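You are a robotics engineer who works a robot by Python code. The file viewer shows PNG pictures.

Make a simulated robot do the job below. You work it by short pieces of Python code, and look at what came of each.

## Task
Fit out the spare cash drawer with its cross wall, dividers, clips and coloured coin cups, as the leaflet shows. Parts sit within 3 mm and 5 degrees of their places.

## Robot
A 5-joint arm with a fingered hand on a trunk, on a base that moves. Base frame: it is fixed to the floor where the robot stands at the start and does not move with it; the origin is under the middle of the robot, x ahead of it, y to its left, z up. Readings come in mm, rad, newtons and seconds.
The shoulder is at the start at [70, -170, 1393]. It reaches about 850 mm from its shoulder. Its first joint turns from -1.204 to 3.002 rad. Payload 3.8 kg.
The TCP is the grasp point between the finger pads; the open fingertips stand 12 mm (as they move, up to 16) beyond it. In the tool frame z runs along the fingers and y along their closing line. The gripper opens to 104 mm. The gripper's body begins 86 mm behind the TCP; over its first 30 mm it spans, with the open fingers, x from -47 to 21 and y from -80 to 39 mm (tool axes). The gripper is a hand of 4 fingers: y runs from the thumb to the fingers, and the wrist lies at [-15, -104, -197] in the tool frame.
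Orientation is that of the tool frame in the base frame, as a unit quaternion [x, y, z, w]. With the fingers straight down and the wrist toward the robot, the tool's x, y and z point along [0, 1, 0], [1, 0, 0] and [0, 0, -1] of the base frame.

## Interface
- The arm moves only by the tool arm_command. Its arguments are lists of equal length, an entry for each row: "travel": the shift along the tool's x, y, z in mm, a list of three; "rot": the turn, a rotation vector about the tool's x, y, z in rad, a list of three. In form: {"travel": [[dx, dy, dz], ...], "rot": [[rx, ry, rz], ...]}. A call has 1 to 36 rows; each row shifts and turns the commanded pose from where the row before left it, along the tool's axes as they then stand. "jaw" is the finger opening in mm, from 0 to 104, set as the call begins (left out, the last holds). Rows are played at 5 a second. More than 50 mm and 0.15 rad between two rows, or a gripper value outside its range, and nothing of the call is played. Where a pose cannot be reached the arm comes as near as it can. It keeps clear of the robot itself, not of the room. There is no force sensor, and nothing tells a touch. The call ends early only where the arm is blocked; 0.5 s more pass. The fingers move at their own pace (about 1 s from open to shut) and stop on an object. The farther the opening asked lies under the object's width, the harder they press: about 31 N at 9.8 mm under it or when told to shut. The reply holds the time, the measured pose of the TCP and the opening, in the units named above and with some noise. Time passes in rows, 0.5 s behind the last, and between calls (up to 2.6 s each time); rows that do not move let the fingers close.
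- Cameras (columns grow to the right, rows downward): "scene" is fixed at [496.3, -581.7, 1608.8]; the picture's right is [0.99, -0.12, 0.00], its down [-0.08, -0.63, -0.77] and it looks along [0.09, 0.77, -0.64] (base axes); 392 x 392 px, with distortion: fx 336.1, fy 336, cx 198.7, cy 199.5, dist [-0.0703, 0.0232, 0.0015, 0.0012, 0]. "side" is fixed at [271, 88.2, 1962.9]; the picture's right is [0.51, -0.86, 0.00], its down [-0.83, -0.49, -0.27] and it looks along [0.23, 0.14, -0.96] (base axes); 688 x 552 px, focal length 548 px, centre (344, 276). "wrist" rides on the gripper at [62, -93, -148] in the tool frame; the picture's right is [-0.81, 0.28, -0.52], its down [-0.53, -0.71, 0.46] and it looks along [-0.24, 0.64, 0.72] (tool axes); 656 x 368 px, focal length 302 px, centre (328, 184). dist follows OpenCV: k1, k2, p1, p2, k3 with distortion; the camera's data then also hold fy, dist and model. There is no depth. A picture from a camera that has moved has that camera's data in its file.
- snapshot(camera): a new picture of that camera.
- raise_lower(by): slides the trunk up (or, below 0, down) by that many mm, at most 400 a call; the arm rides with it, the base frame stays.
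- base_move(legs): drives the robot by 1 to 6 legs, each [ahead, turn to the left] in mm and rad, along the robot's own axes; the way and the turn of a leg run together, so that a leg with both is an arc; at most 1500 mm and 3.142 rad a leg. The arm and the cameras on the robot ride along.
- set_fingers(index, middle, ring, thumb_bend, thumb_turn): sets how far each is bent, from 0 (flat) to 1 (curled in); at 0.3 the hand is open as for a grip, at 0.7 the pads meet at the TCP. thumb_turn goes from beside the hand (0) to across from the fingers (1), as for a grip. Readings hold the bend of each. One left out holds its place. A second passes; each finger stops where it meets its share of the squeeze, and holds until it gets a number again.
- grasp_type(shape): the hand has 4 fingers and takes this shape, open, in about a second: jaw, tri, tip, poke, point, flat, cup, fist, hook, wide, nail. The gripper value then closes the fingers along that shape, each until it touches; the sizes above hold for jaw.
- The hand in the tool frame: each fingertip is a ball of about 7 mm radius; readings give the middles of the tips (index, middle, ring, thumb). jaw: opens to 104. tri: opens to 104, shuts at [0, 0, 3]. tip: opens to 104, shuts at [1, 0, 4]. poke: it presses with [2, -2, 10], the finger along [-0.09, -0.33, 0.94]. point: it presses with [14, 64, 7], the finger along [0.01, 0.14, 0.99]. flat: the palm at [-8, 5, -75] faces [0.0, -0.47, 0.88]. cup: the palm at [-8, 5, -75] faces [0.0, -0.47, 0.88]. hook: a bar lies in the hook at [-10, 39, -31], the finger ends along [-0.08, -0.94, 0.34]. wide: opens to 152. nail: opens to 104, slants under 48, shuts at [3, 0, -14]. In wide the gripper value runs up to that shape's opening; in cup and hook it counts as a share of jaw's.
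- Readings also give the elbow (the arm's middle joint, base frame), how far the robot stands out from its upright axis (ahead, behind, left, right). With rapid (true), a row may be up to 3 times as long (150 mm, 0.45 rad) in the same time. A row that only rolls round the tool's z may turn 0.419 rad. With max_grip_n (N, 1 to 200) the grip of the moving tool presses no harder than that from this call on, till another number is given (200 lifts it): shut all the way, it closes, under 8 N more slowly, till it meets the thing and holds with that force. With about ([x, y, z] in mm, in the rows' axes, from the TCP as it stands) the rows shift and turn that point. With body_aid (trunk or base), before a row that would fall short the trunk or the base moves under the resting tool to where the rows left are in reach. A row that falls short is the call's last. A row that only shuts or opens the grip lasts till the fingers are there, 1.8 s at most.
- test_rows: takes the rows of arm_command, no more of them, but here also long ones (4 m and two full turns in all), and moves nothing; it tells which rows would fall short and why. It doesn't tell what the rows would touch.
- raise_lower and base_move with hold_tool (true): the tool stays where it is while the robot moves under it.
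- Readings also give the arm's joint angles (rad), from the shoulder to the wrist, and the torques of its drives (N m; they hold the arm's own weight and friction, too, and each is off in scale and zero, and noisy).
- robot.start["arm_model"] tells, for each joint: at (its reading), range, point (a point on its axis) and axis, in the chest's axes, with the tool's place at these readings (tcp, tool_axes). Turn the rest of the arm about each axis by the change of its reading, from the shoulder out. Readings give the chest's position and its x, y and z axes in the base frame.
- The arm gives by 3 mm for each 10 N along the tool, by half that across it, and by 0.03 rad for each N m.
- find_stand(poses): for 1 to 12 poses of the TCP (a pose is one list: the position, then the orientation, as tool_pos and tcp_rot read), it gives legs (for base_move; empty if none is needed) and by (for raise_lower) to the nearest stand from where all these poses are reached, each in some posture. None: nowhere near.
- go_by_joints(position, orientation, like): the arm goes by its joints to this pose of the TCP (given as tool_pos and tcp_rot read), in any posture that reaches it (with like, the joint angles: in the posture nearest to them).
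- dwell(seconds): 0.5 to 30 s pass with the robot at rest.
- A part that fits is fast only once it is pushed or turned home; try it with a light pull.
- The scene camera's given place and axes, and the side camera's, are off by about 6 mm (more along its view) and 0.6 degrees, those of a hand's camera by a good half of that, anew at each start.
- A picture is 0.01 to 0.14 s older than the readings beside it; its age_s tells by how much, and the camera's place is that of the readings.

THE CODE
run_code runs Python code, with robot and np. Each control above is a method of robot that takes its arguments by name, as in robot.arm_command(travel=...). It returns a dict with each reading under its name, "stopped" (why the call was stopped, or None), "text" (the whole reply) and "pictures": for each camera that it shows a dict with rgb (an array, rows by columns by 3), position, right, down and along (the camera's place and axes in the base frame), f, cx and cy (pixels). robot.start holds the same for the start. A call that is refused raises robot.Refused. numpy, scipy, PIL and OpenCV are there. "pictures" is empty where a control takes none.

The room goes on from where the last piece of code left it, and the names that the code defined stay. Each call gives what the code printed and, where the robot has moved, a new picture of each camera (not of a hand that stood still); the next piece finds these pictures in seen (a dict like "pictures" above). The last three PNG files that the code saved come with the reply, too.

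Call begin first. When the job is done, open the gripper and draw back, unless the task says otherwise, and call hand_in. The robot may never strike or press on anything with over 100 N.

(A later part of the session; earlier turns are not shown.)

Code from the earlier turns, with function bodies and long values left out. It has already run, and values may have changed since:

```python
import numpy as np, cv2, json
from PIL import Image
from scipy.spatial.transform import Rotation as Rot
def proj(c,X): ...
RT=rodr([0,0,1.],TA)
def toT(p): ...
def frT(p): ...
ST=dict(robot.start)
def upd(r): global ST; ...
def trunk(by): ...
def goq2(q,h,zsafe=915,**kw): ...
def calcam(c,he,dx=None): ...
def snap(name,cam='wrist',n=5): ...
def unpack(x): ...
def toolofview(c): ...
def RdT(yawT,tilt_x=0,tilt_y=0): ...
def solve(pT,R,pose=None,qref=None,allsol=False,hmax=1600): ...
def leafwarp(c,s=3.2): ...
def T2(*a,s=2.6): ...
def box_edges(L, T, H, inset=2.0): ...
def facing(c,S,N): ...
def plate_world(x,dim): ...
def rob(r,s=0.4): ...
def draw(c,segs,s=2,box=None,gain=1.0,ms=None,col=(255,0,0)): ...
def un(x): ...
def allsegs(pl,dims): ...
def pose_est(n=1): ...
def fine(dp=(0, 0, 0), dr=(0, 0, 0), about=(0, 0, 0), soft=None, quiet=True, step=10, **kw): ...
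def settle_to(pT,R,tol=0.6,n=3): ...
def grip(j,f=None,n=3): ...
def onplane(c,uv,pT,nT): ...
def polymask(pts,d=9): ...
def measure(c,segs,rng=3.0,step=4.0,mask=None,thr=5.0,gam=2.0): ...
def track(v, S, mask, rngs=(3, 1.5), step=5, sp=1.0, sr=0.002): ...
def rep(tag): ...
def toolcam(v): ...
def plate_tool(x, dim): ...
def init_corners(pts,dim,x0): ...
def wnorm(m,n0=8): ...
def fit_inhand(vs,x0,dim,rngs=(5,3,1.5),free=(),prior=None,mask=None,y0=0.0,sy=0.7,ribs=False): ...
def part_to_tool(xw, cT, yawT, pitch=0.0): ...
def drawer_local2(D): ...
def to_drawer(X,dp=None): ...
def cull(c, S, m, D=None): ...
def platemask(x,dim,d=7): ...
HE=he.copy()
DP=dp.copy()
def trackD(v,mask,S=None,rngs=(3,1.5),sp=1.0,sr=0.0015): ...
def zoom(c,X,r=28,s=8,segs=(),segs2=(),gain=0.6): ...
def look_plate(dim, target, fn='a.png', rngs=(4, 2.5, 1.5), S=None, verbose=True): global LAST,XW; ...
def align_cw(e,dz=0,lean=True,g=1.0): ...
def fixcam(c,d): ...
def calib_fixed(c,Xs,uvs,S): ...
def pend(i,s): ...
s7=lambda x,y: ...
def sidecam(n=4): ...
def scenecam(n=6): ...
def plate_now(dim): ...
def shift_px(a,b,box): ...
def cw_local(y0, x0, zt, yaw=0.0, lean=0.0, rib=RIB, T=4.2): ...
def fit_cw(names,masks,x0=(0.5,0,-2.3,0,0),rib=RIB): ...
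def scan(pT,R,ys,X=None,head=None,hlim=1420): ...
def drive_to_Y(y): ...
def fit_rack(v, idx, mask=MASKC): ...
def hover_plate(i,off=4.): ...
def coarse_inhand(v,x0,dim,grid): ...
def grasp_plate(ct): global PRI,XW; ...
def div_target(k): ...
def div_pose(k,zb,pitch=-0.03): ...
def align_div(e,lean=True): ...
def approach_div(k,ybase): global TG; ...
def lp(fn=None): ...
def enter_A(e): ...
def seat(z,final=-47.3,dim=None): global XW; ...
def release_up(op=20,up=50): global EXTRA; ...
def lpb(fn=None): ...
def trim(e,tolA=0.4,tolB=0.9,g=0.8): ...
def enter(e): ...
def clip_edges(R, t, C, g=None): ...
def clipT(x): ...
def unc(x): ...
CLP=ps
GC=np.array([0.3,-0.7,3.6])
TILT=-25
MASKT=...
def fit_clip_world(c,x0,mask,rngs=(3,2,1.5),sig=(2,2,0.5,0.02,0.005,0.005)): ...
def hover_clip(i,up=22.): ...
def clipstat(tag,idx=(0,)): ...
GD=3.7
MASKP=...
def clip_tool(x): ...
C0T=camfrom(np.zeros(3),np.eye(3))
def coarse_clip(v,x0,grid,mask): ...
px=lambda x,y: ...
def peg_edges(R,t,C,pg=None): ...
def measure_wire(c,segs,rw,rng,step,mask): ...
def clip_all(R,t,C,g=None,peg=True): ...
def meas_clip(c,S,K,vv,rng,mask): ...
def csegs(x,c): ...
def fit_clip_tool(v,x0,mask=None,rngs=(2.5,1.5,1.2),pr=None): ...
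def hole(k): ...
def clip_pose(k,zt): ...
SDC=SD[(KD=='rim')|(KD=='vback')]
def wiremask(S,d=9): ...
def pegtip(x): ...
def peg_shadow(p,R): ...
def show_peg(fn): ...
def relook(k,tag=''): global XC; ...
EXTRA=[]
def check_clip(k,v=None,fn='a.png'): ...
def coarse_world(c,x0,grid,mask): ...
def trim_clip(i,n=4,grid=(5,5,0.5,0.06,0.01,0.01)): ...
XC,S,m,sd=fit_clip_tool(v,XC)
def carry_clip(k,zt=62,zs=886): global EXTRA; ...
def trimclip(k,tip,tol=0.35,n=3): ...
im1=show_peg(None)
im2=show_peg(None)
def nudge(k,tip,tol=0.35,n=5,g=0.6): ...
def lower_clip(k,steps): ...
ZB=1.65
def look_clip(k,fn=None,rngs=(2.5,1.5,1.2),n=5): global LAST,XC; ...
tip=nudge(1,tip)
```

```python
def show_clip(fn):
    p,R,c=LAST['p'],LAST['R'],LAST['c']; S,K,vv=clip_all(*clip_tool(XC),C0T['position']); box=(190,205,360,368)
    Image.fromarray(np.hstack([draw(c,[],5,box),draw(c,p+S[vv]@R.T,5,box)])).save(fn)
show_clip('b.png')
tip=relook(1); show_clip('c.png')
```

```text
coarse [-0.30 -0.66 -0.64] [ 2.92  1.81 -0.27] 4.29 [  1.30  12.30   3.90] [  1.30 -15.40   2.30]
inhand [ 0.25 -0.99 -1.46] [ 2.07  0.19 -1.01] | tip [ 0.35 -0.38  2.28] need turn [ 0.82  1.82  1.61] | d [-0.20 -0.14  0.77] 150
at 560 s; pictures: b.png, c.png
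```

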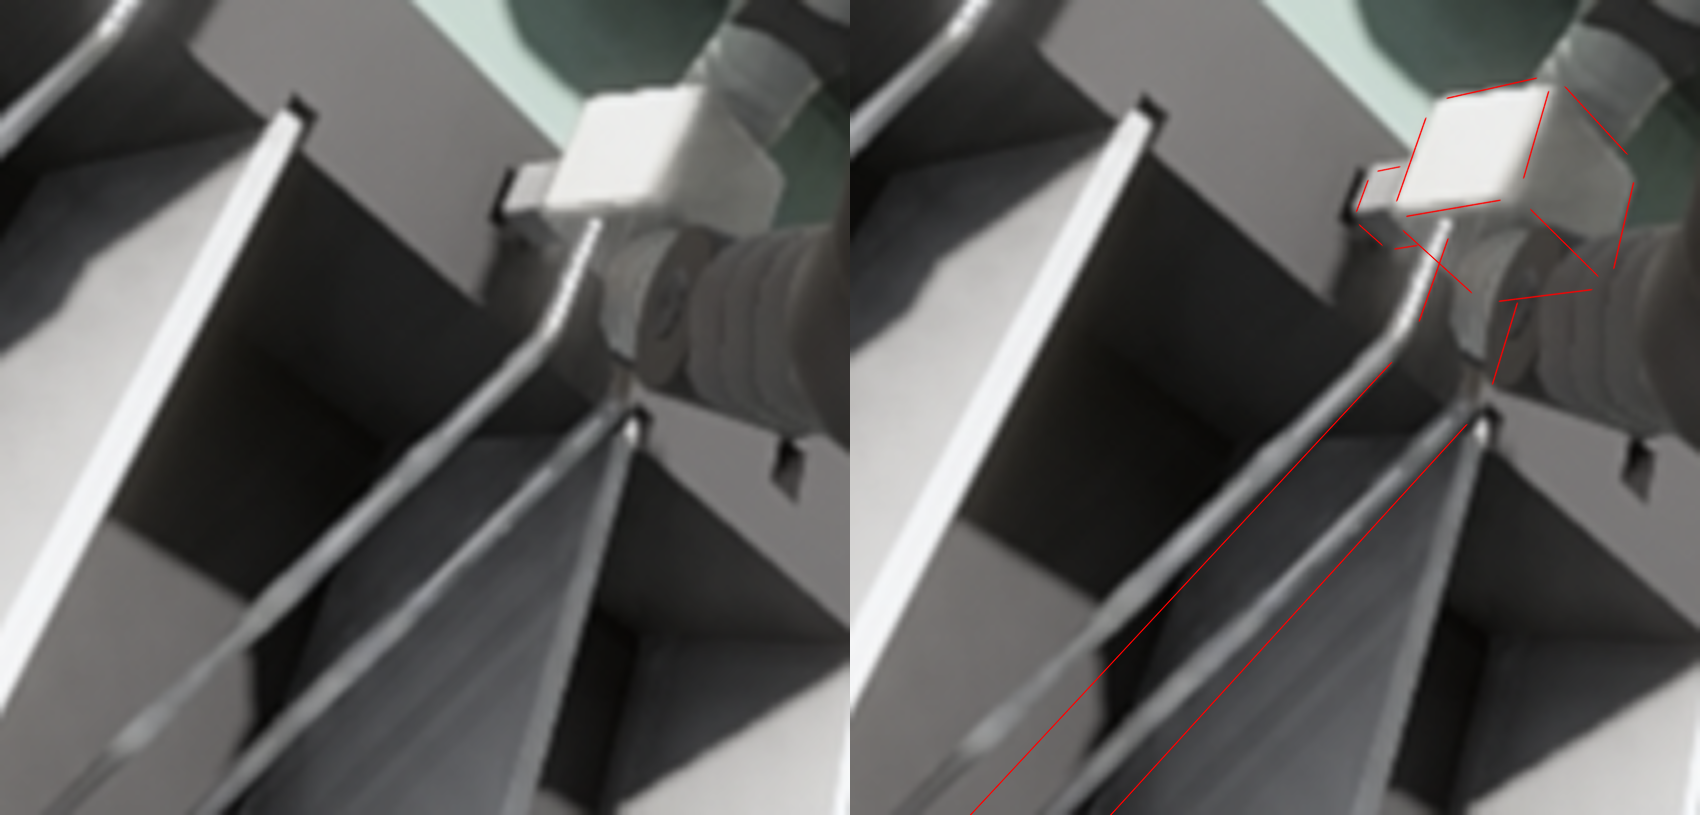

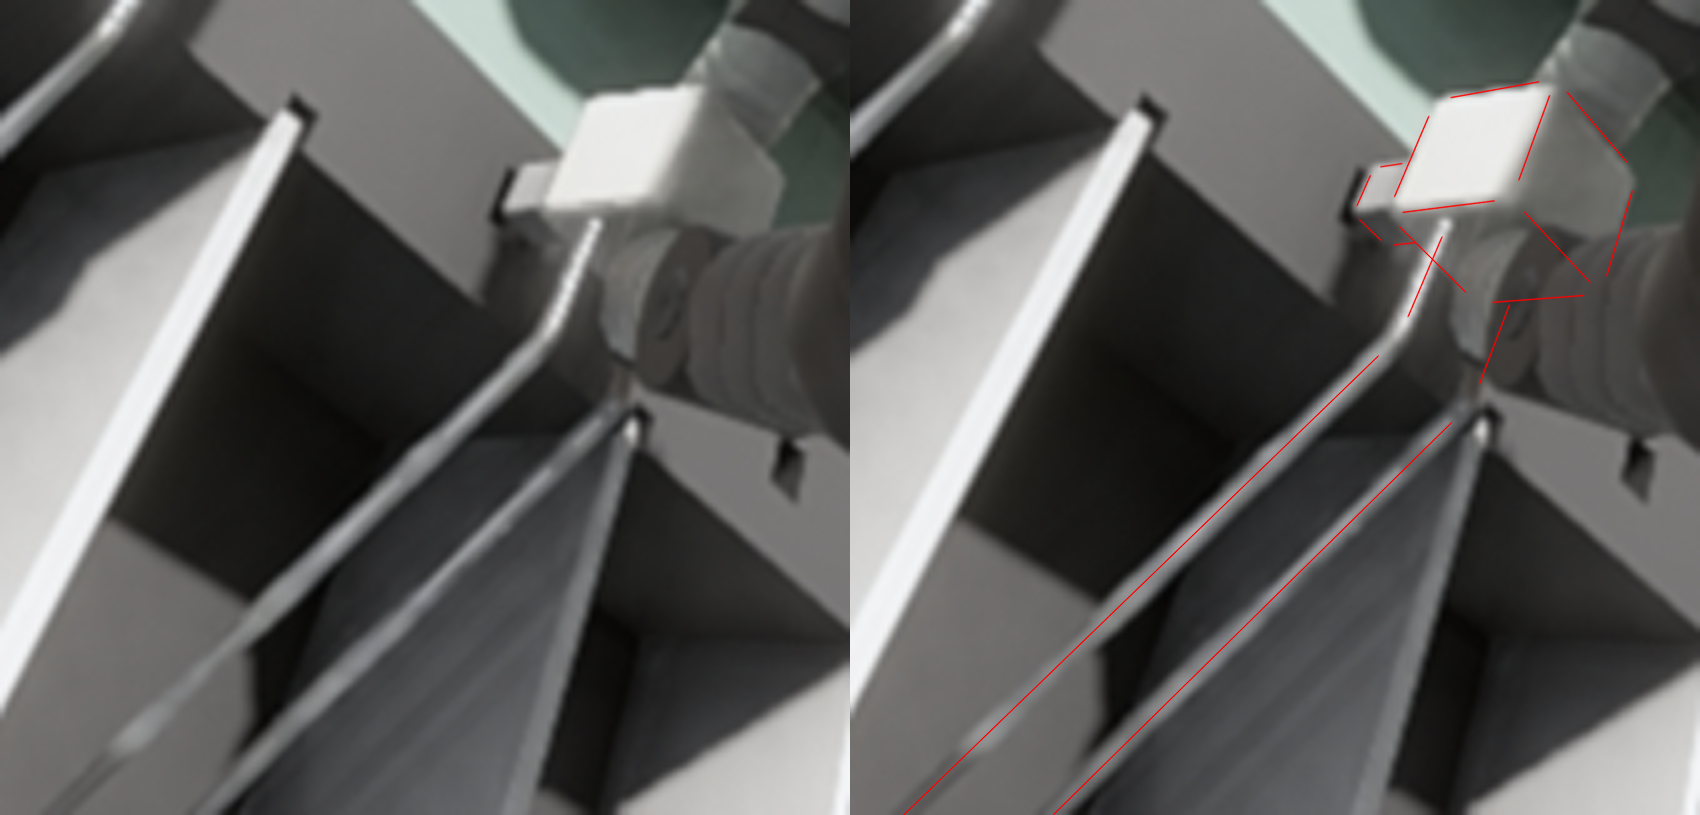

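```python
tip=trimclip(1,tip,0.6,1); tip=relook(1); tip=nudge(1,tip,0.3)
def lower_guard(k,tip,zend=-4,step=1.3):
    ims=[]; lag=0
    while tip[2]>zend:
        z0=tip[2]; trunk(-step); tip=look_clip(k,n=3); lag=max(0,lag+step-(z0-tip[2])); print('    lag %.1f'%lag,ST['fingertips'][0],ST['fingertips'][3],ST['joint torques'][:5]); ims.append(show_peg(None)[::2,::2])
        if lag>1.7: print('BLOCKED'); break
    ims=ims[-6:]
    while len(ims)%2: ims.append(ims[-1]*0)
    Image.fromarray(np.vstack([np.hstack(ims[i:i+2]) for i in range(0,len(ims),2)])).save('a.png'); return tip
tip=lower_guard(1,tip)
```

```text
inhand [ 0.13 -0.91 -1.59] [ 1.41 -0.45 -1.37] | tip [ 0.45  0.27  2.34] need turn [-0.71 -0.66  0.44] | d [-0.56 -0.09  0.59] 152
 coarse [ 1.06 -2.08 -3.18] [ 3.01  2.80  1.07] 4.26 [  1.30  12.30   3.90] [  1.30 -15.40   2.30]
inhand [ 0.17 -0.95 -1.64] [ 1.47 -0.42 -1.37] | tip [ 0.43  0.29  2.38] need turn [-0.64 -0.63  0.44] | d [-0.56 -0.09  0.59] 152
inhand [-0.22 -0.66 -1.52] [ 1.35 -2.03 -0.89] | tip [-0.61  0.16  1.91] need turn [-0.76 -2.31 -0.05] | d [-0.40 -0.12  0.52] 154
inhand [-0.23 -0.67 -1.54] [ 1.32 -2.00 -0.82] | tip [-0.56  0.18  2.01] need turn [-0.80 -2.28 -0.12] | d [-0.42 -0.16  0.53] 153
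inhand [-0.34 -0.63 -1.56] [ 0.92 -2.19 -0.84] | tip [ 0.29 -0.22  2.05] need turn [-1.18 -2.34 -0.10] | d [-0.45  0.14 -0.16] 155
inhand [-0.30 -0.63 -1.50] [ 1.19 -2.08 -0.84] | tip [-0.53 -0.76  0.84] need turn [-0.97 -2.36 -0.11] | d [ 0.61 -0.46  0.56] 150
    lag 0.1 [1.3, 12.3, 3.9] [0.0, -14.8, 1.5] [7.18, 12.0, 0.38, 3.78, -0.13]
inhand [-0.23 -0.65 -1.51] [ 1.53 -1.86 -0.78] | tip [-0.14 -1.01 -0.44] need turn [-0.69 -2.27 -0.17] | d [ 0.19  0.36  0.59] 155
    lag 0.1 [1.3, 12.3, 3.9] [0.0, -14.8, 1.5] [7.79, 11.9, 0.16, 3.29, -0.1]
inhand [-0.37 -0.61 -1.59] [ 0.93 -2.21 -0.89] | tip [ 0.15 -0.80 -1.93] need turn [-1.17 -2.43 -0.04] | d [-0.07 -0.06  0.06] 156
    lag 0.0 [1.3, 12.3, 3.9] [0.0, -14.8, 1.5] [7.88, 12.39, 0.02, 3.14, -0.1]
inhand [ 1.10 -1.02 -2.05] [ 6.48 -1.19 -2.46] | tip [-0.04 -2.15 -3.52] need turn [ 4.27 -1.51  1.51] | d [-0.22  0.26  0.69] 149
    lag 0.0 [1.3, 12.3, 3.9] [1.0, -15.8, 2.6] [8.43, 11.8, 0.04, 3.07, -0.12]
inhand [ 0.74 -1.30 -1.50] [ 4.79  2.42 -1.05] | tip [ 1.88 -1.95 -5.09] need turn [ 2.58  2.14  0.19] | d [ 0.46  0.11  0.15] 150
    lag 0.0 [1.3, 12.3, 3.9] [1.0, -15.8, 2.6] [8.32, 11.7, 0.35, 3.23, -0.09]
at 568 s; pictures: scene, wrist, side, a.png
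```

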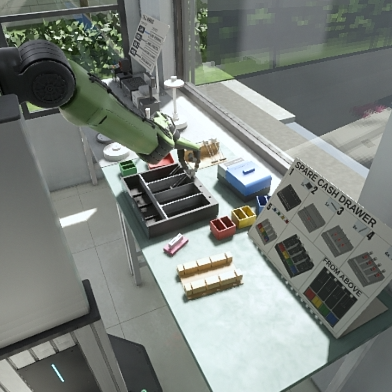

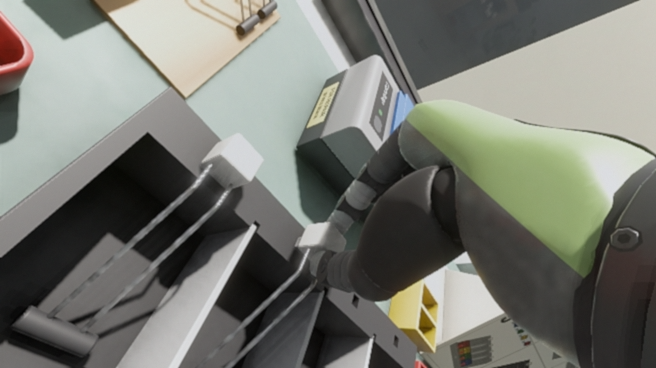

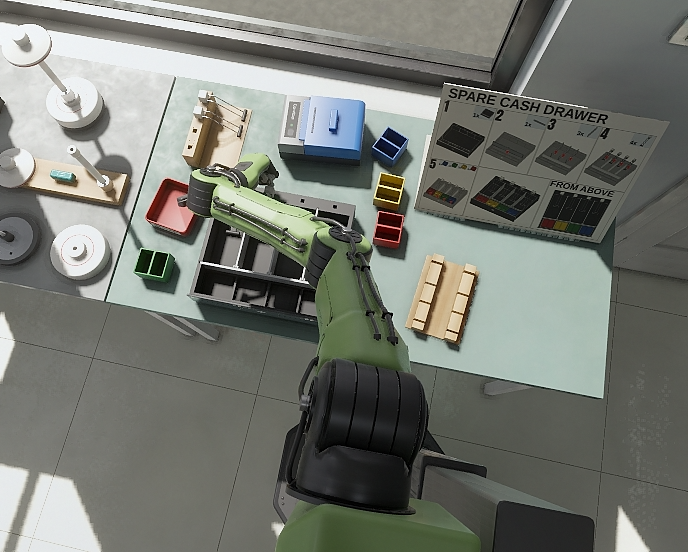

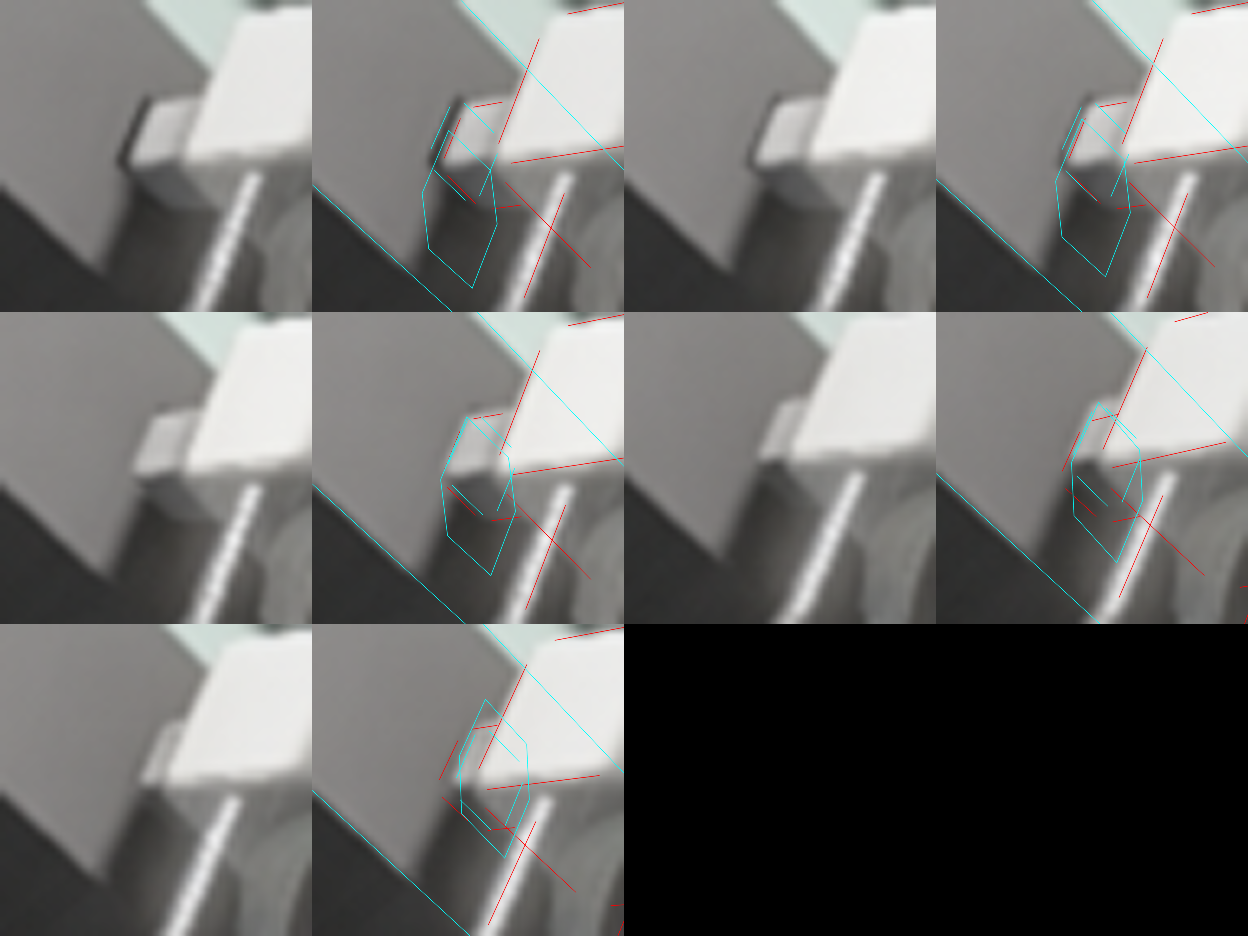

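```python
def push_clip(k,steps):
    ims=[]
    for d in steps:
        trunk(-d); v=snap('w',n=3); c=calcam(v,HE)
        Sa,Ka,_=clip_all(*clip_tool(XC),C0T['position']); body=Sa[np.isin(Ka,['cube','peg'])].reshape(-1,3)
        mask=MASKP|wiremask(Sa[np.isin(Ka,['w1','w2','roll'])])|polymask(cv2.convexHull(proj(C0T,body).astype(np.int32))[:,0],5)
        p,R,c,md,dd=trackD(v,mask,SDC)
        x0=np.r_[toT(p+R@XC[:3]),np.pi+DP[3],0,0]; x,s_=coarse_world(c,x0,np.array([1.5,1.5,1.5,0.08,0.05,0.08]),MASKP); x=fit_clip_world(c,x,MASKP,rngs=(2,1.5,1.2),sig=(1,1,1,0.05,0.05,0.05))
        print('tcp',to_drawer(p)-hole(k),'cube',to_drawer(frT(x[:3]))-hole(k),np.degrees(x[3:]-x0[3:]),ST['fingertips'][0],ST['fingertips'][3],ST['joint torques'][:5])
        ims.append(draw(v,[],4,(260,200,360,300)))
    Image.fromarray(np.hstack(ims[-4:])).save('a.png')
push_clip(1,(2,2,2,1.3,1.2))
```

```text
tcp [  0.27   0.06  25.45] cube [-0.47  0.59 26.07] [-0.58 -0.03  0.89] [1.3, 12.3, 3.9] [1.0, -15.8, 2.6] [8.08, 11.96, 0.56, 2.96, -0.13]
tcp [  0.02   0.21  23.42] cube [-0.31  0.35 24.02] [ 0.72  0.51  1.54] [1.3, 12.3, 3.9] [0.8, -14.6, 2.2] [8.13, 11.61, 0.14, 3.06, -0.12]
tcp [ 0.10 -0.01 21.31] cube [-0.27 -0.03 21.60] [ 1.58  1.63  2.24] [1.3, 12.3, 3.9] [0.8, -14.6, 2.2] [8.03, 12.22, 0.32, 3.36, -0.1]
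tcp [  0.45   0.13  20.16] cube [-0.52  1.51 22.61] [ 0.10 -1.51 -0.04] [1.3, 12.3, 3.9] [0.8, -14.6, 2.2] [8.23, 11.94, 0.19, 3.1, -0.07]
tcp [  0.60   0.02  19.03] cube [  0.42   0.41  20.34] [-1.04 -2.87  0.26] [1.3, 12.3, 3.9] [0.8, -14.6, 2.2] [8.1, 11.82, 0.35, 3.13, -0.07]
at 571 s; pictures: scene, wrist, side, a.png
```

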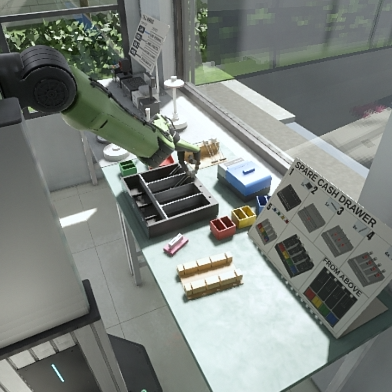

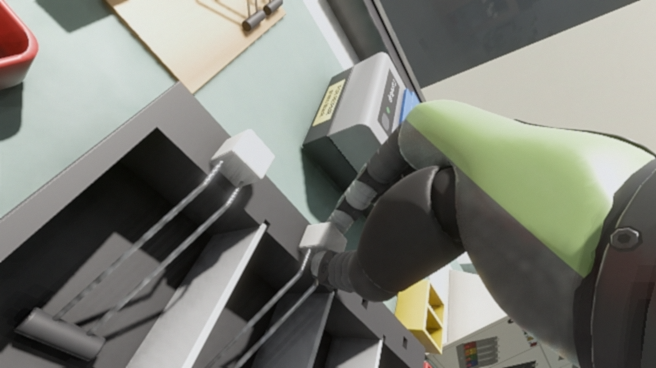

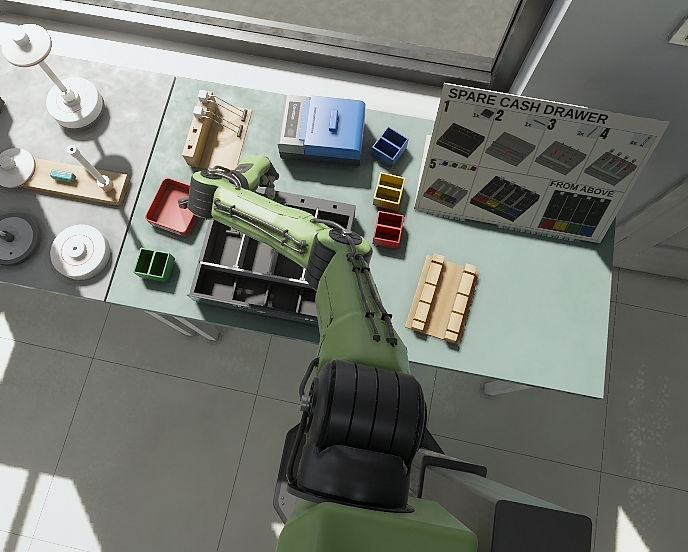

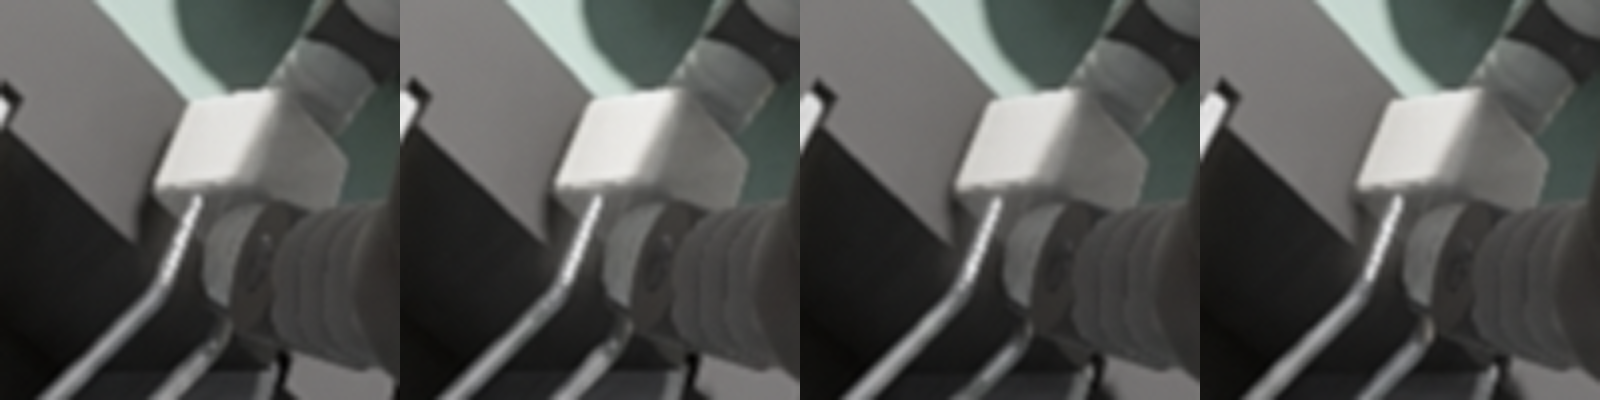

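```python
push_clip(1,(1.3,1.3))
```

```text
tcp [  0.76   0.18  18.68] cube [-0.39  1.41 21.05] [ 0.61 -0.58  2.09] [1.3, 12.3, 3.9] [0.8, -14.6, 2.2] [7.53, 11.19, 0.23, 2.77, -0.11]
tcp [-0.24  0.80 18.83] cube [  0.07   0.68  20.99] [-0.91 -3.74 -0.27] [-0.3, 13.2, 4.7] [0.8, -14.6, 2.2] [7.28, 10.01, 0.26, 2.59, -0.08]
at 572 s; pictures: scene, wrist, side, a.png
```

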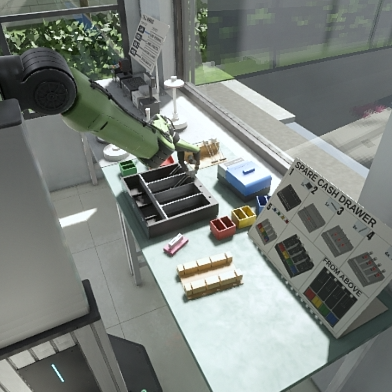

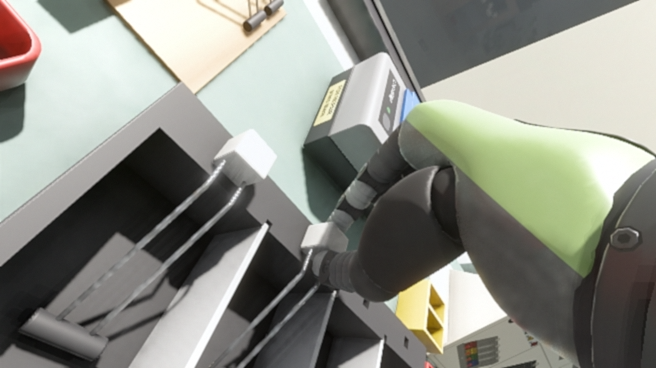

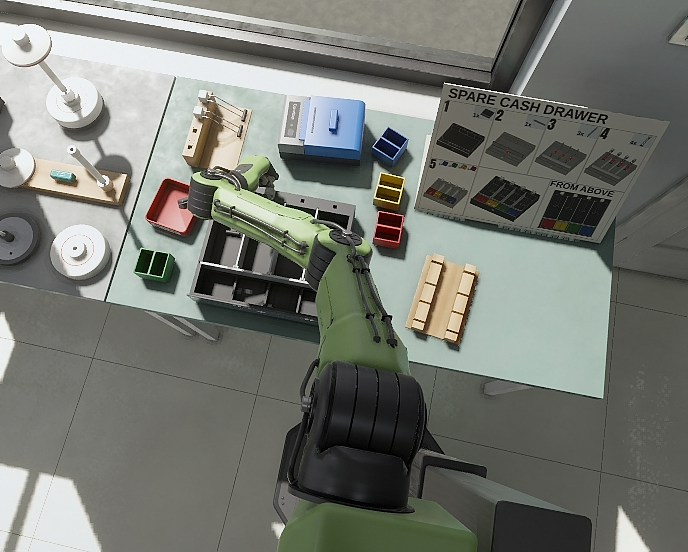

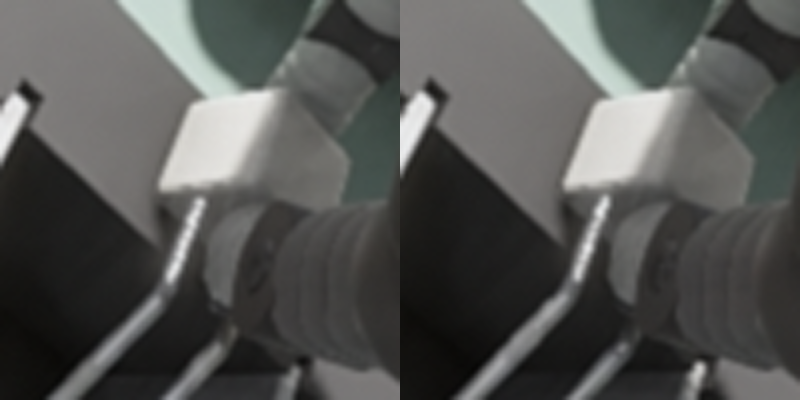

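```python
def release_clip(back=2.0):
    global EXTRA
    trunk(back); grip(27,None,n=5)
    for d in (5,10,20): trunk(d)
    EXTRA=[]
release_clip(2.2); v=snap('chk1',n=4); check_clip(0,v,'a.png'); check_clip(1,v,'b.png');
```

```text
opening 25.5 [[-0.1, 18.2, 4.8], [-9.5, -1.3, -58.1], [-25.1, -3.3, -65.8], [-0.2, -20.0, 2.2]]
clip 0 rel hole [-0.21  0.43 20.02] ang [ 1.36  0.23  1.09] d [-0.76 -0.01  0.18]
clip 1 rel hole [  0.32   0.15  19.32] ang [ 1.19 -0.50  1.56] d [-0.75 -0.01  0.20]
at 577 s; pictures: scene, wrist, side, a.png, b.png
```

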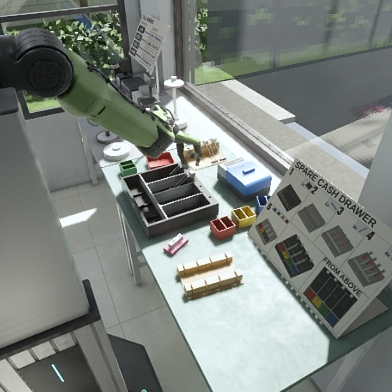

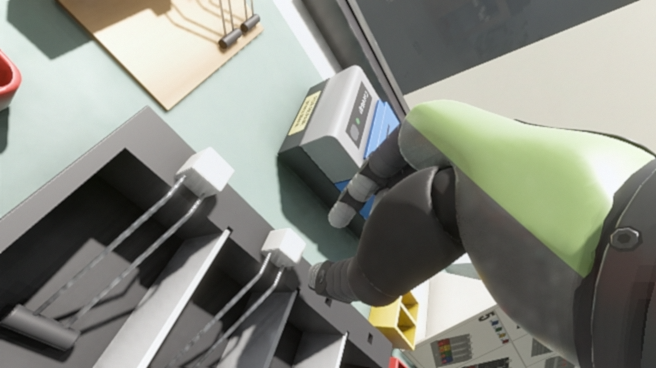

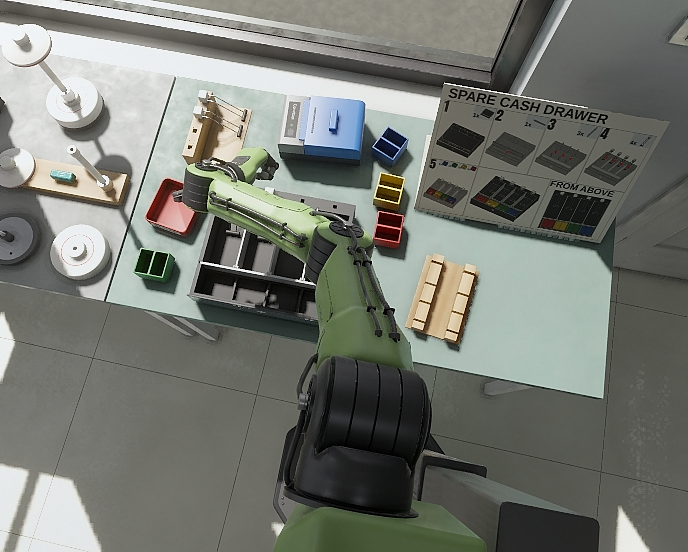

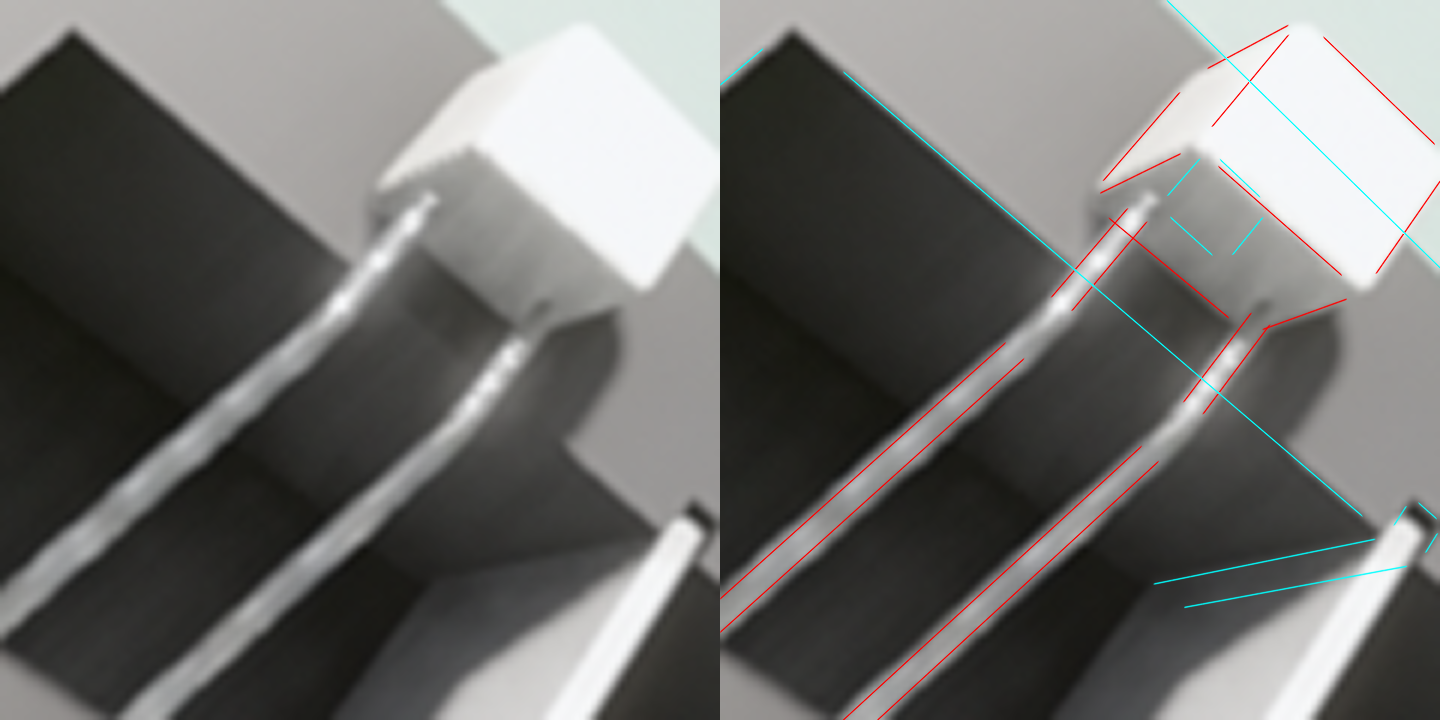

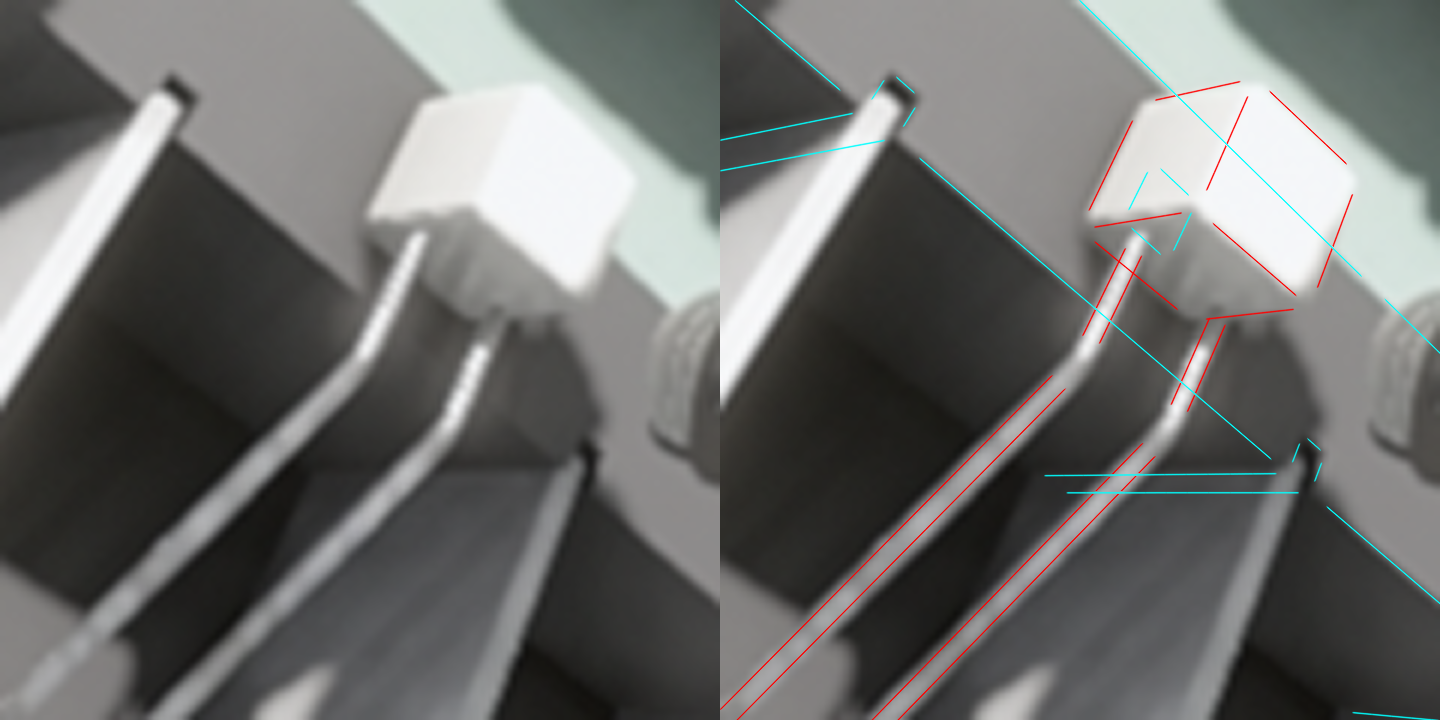

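```python
def hover_clip(i,up=24.,zs=886):
    x=CLP[i]; R=RdT(np.degrees(x[3])+180,0,TILT); pT=x[:3]+[0,0,up-GD]-toT(R@GC)
    q,h=solve(pT,R,qref=np.array([-1,1.86,1.0,0.2,1.6])); print(q,h); goq2(q,h,zsafe=zs); upd(robot.dwell(seconds=0.5))
    return trim_clip(i,grid=(4,4,0.5,0.1,0.01,0.01))
grip(28,None,n=3); trunk(40); drive_to_Y(22); dp,xc=hover_clip(2)
```

```text
opening 25.0 [[0.2, 19.8, 4.4], [-8.0, -3.9, -46.7], [-24.9, -7.2, -55.6], [-0.1, -22.5, 3.3]]
[-0.94  1.78  0.89  0.33  1.51] 1204.9607917602389
tcpT [ 896.06  428.68  895.80] yawT 90.80 zaxis [ 425    7 -905] open 25.0 chestT [  130.52    24.11  1202.40] headT 90.24 q [-0.948, 1.78, 0.894, 0.332, 1.511]
clip [ 895.90  435.11  872.39] [-90.90  -0.53  -0.65] 3.58 err [ -0.99   6.29 -23.34] [ -0.95   1.17 -28.53]
clip [ 898.30  436.04  871.18] [-89.86   0.47  -0.39] 3.85 err [  1.36   1.51 -24.74] [-0.57 -0.57 14.58]
clip [ 897.89  435.84  871.35] [-90.11   0.37  -0.37] 3.89 err [  0.15  -0.55 -24.64] [-0.22 -2.50  1.86]
clip [ 896.60  435.94  871.43] [-90.14   0.34  -0.33] 3.70 err [  0.26   0.22 -24.16] [-1.44 -1.80  0.75]
at 592 s; pictures: scene, wrist, side, a.png
```

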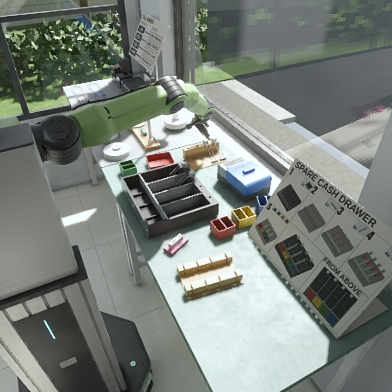

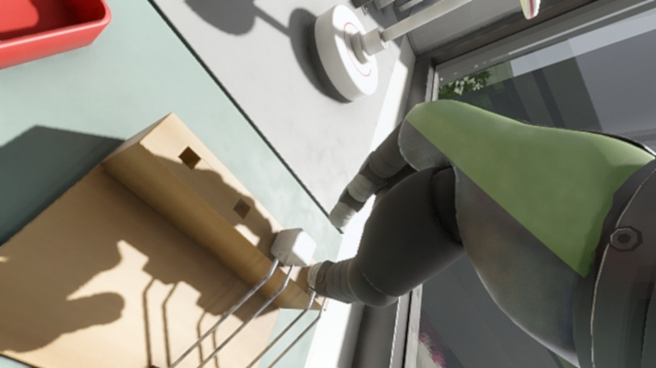

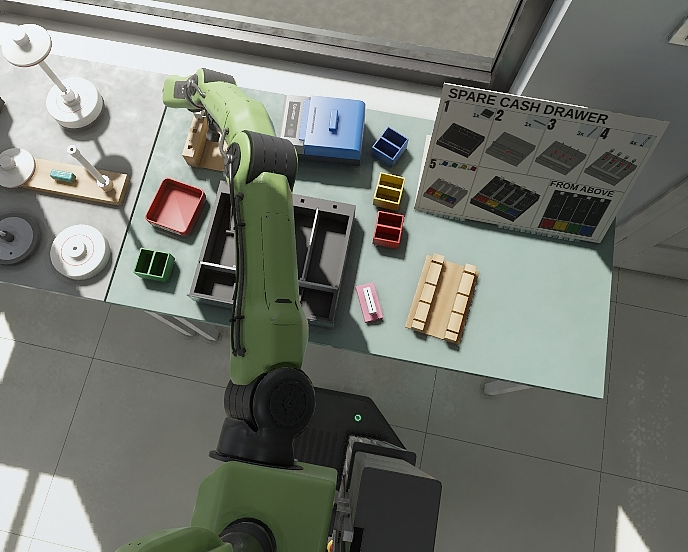

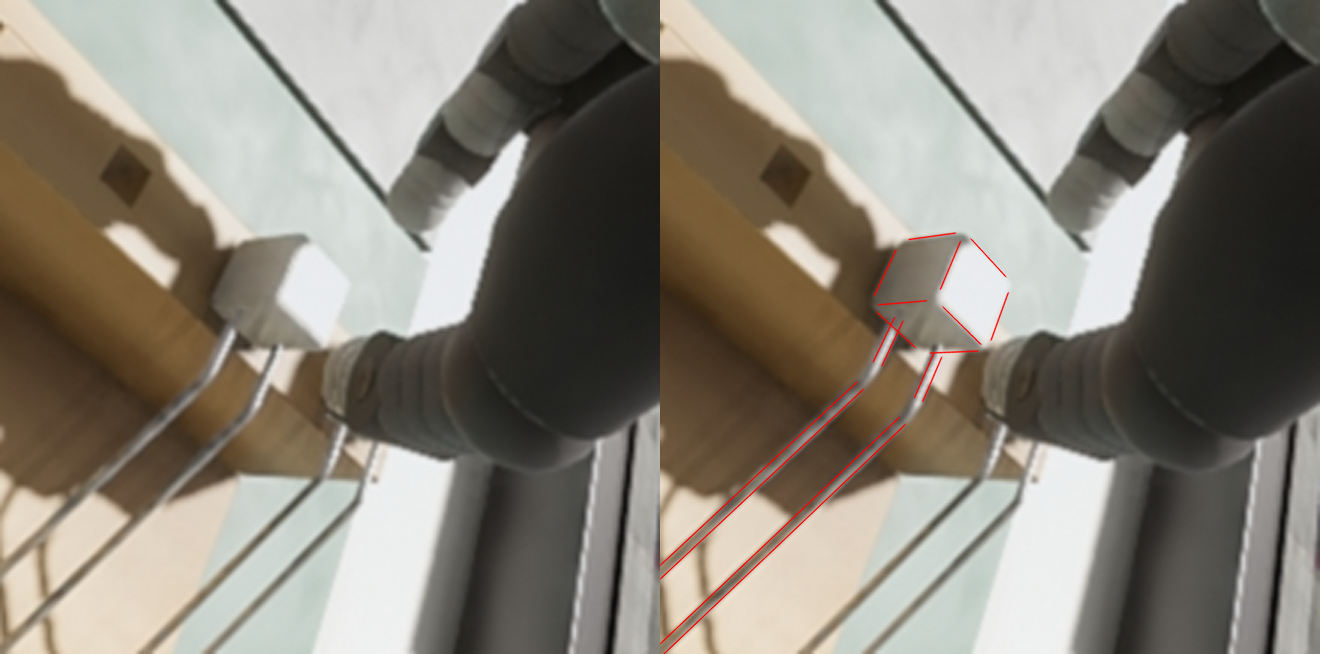

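```python
CLP[2]=np.r_[xc[:2],871.5,xc[3],0,0]
trunk(dp[2]+10); dp,xc=trim_clip(2,4,grid=(2,2,0.5,0.03,0.01,0.01)); CLP[2]=np.r_[xc[:2],871.5,xc[3],0,0]
assert np.abs(dp[:2]).max()<0.8
trunk(dp[2]); im1=clipstat('down',(2,)); grip(0,7,n=6); im2=clipstat('shut',(2,)); Image.fromarray(np.vstack([im1,im2])).save('a.png')
```

```text
clip [ 897.76  437.06  871.55] [-90.17   0.30  -0.31] 3.87 err [  1.22   0.33 -11.31] [-1.38 -0.68 -0.10]
clip [ 897.48  435.31  871.53] [-90.14   0.36  -0.39] 3.83 err [ -1.11  -0.30 -10.35] [-1.26  0.22  1.23]
clip [ 897.78  437.28  871.47] [-90.14   0.39  -0.29] 3.82 err [  1.42   0.27 -11.50] [-2.45 -0.67  1.70]
clip [ 898.05  436.30  871.57] [-90.14   0.33  -0.40] 3.84 err [ -0.92  -0.35 -10.51] [-1.40  1.31  1.80]
Traceback (most recent call last):
  File "code111", line 3, in <module>
    assert np.abs(dp[:2]).max()<0.8
           ^^^^^^^^^^^^^^^^^^^^^^^^
AssertionError
at 596 s; pictures: scene, wrist, side, a.png
```

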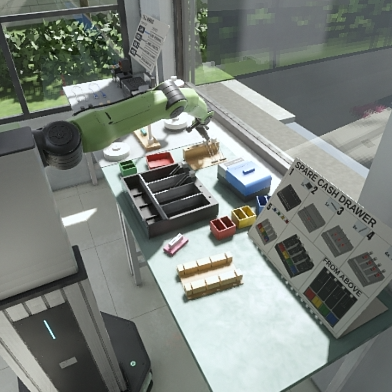

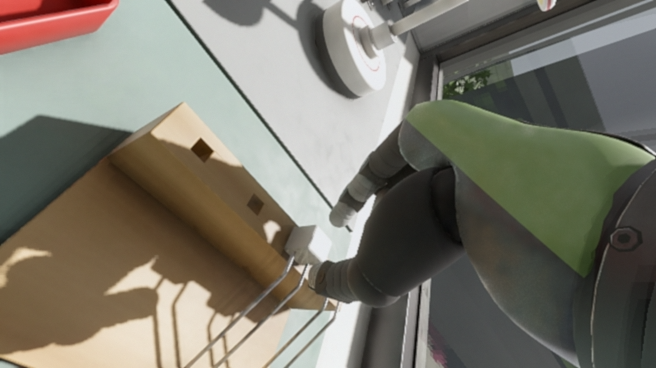

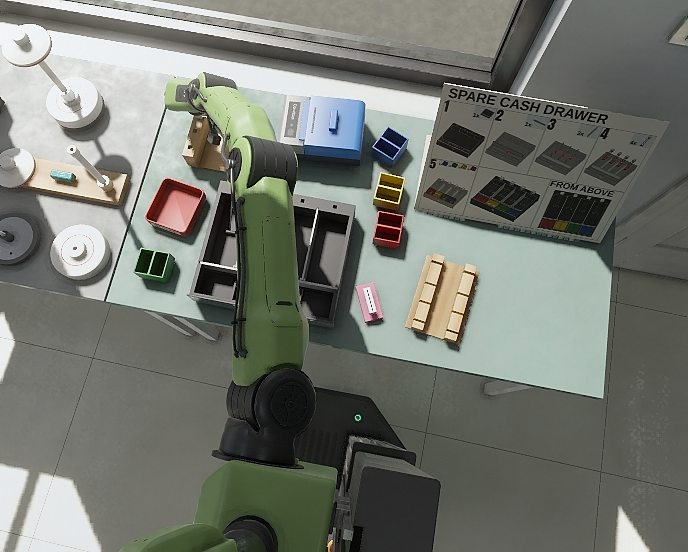

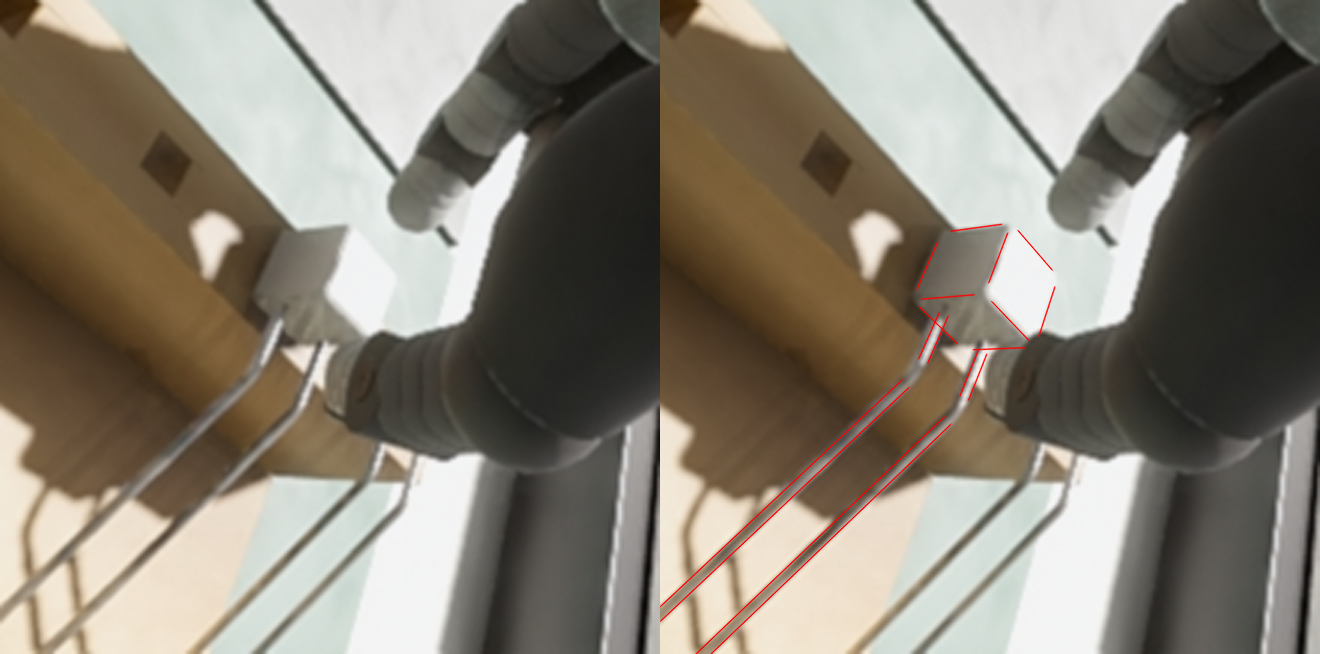

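```python
def trim_clip(i,n=4,grid=(5,5,0.5,0.06,0.01,0.01),tol=0.5):
    for it in range(n):
        v=snap('g',n=3); c=calcam(v,HE); p,R=toolofview(v); x,s_=coarse_world(c,CLP[i],np.array(grid),MASKT); x[2]=CLP[i][2]; x[4:]=0
        x=fit_clip_world(c,x,MASKT,rngs=(2,1.5,1.2),sig=(2,2,0.7,0.03,0.01,0.01))
        dp=x[:3]-[0,0,GD]-toT(p+R@GC); dr=toT(Rot.from_matrix(RdT(np.degrees(x[3])+180,0,TILT)@R.T).as_rotvec())
        print('clip',x[:3],np.degrees(x[3:]),'%.2f'%s_,'err',dp,1000*dr)
        if np.abs(dp[:2]).max()<tol and np.abs(dr).max()<0.015 or it==n-1: break
        g=0.9 if np.abs(dp[:2]).max()>2 else 0.5
        fine((g*dp[0],g*dp[1],0),dr*(np.abs(dr).max()>0.012),about=GC)
    S,K,vv=clip_edges(*clipT(x),c['position']); Image.fromarray(np.hstack([draw(c,[],3,(200,150,420,368)),draw(c,S[vv],3,(200,150,420,368))])).save('a.png')
    return dp,x
dp,xc=trim_clip(2,6,grid=(2,2,0.5,0.03,0.01,0.01)); CLP[2]=np.r_[xc[:2],871.5,xc[3],0,0]
assert np.abs(dp[:2]).max()<0.6
trunk(dp[2]); im1=clipstat('down',(2,)); grip(0,7,n=6); im2=clipstat('shut',(2,)); Image.fromarray(np.vstack([im1,im2])).save('a.png')
```

```text
clip [ 898.09  436.34  871.50] [-90.20   0.27  -0.39] 3.86 err [ -0.87  -0.31 -10.58] [-1.40  1.31  0.75]
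clip [ 898.03  436.21  871.54] [-90.25   0.21  -0.37] 3.84 err [ -0.46  -0.58 -10.85] [-1.68  0.63 -0.45]
clip [ 897.98  436.24  871.56] [-90.36   0.22  -0.33] 3.81 err [ -0.33   0.25 -10.47] [-2.04 -1.40 -2.58]
down 2 [ 897.47  436.04  871.64] [-89.69   0.34  -1.22] gc rel [-1.08 -0.65 -3.03]
    [0.2, 19.8, 4.4] [-0.1, -22.5, 3.3] [7.04, 9.75, 0.28, -4.35, -0.13, -0.42, 0.04]
opening 11.7 [[1.2, 14.5, 3.8], [-7.8, -3.5, -56.8], [-24.9, -5.0, -64.9], [0.4, -14.5, 2.6]]
shut 2 [ 897.79  437.04  871.58] [-89.15  -0.55  -0.46] gc rel [-0.62 -1.73 -3.21]
    [1.2, 14.5, 3.8] [0.4, -14.5, 2.6] [7.5, 10.45, 0.02, -4.6, -0.14, -0.37, 0.08]
at 601 s; pictures: scene, wrist, side, a.png
```

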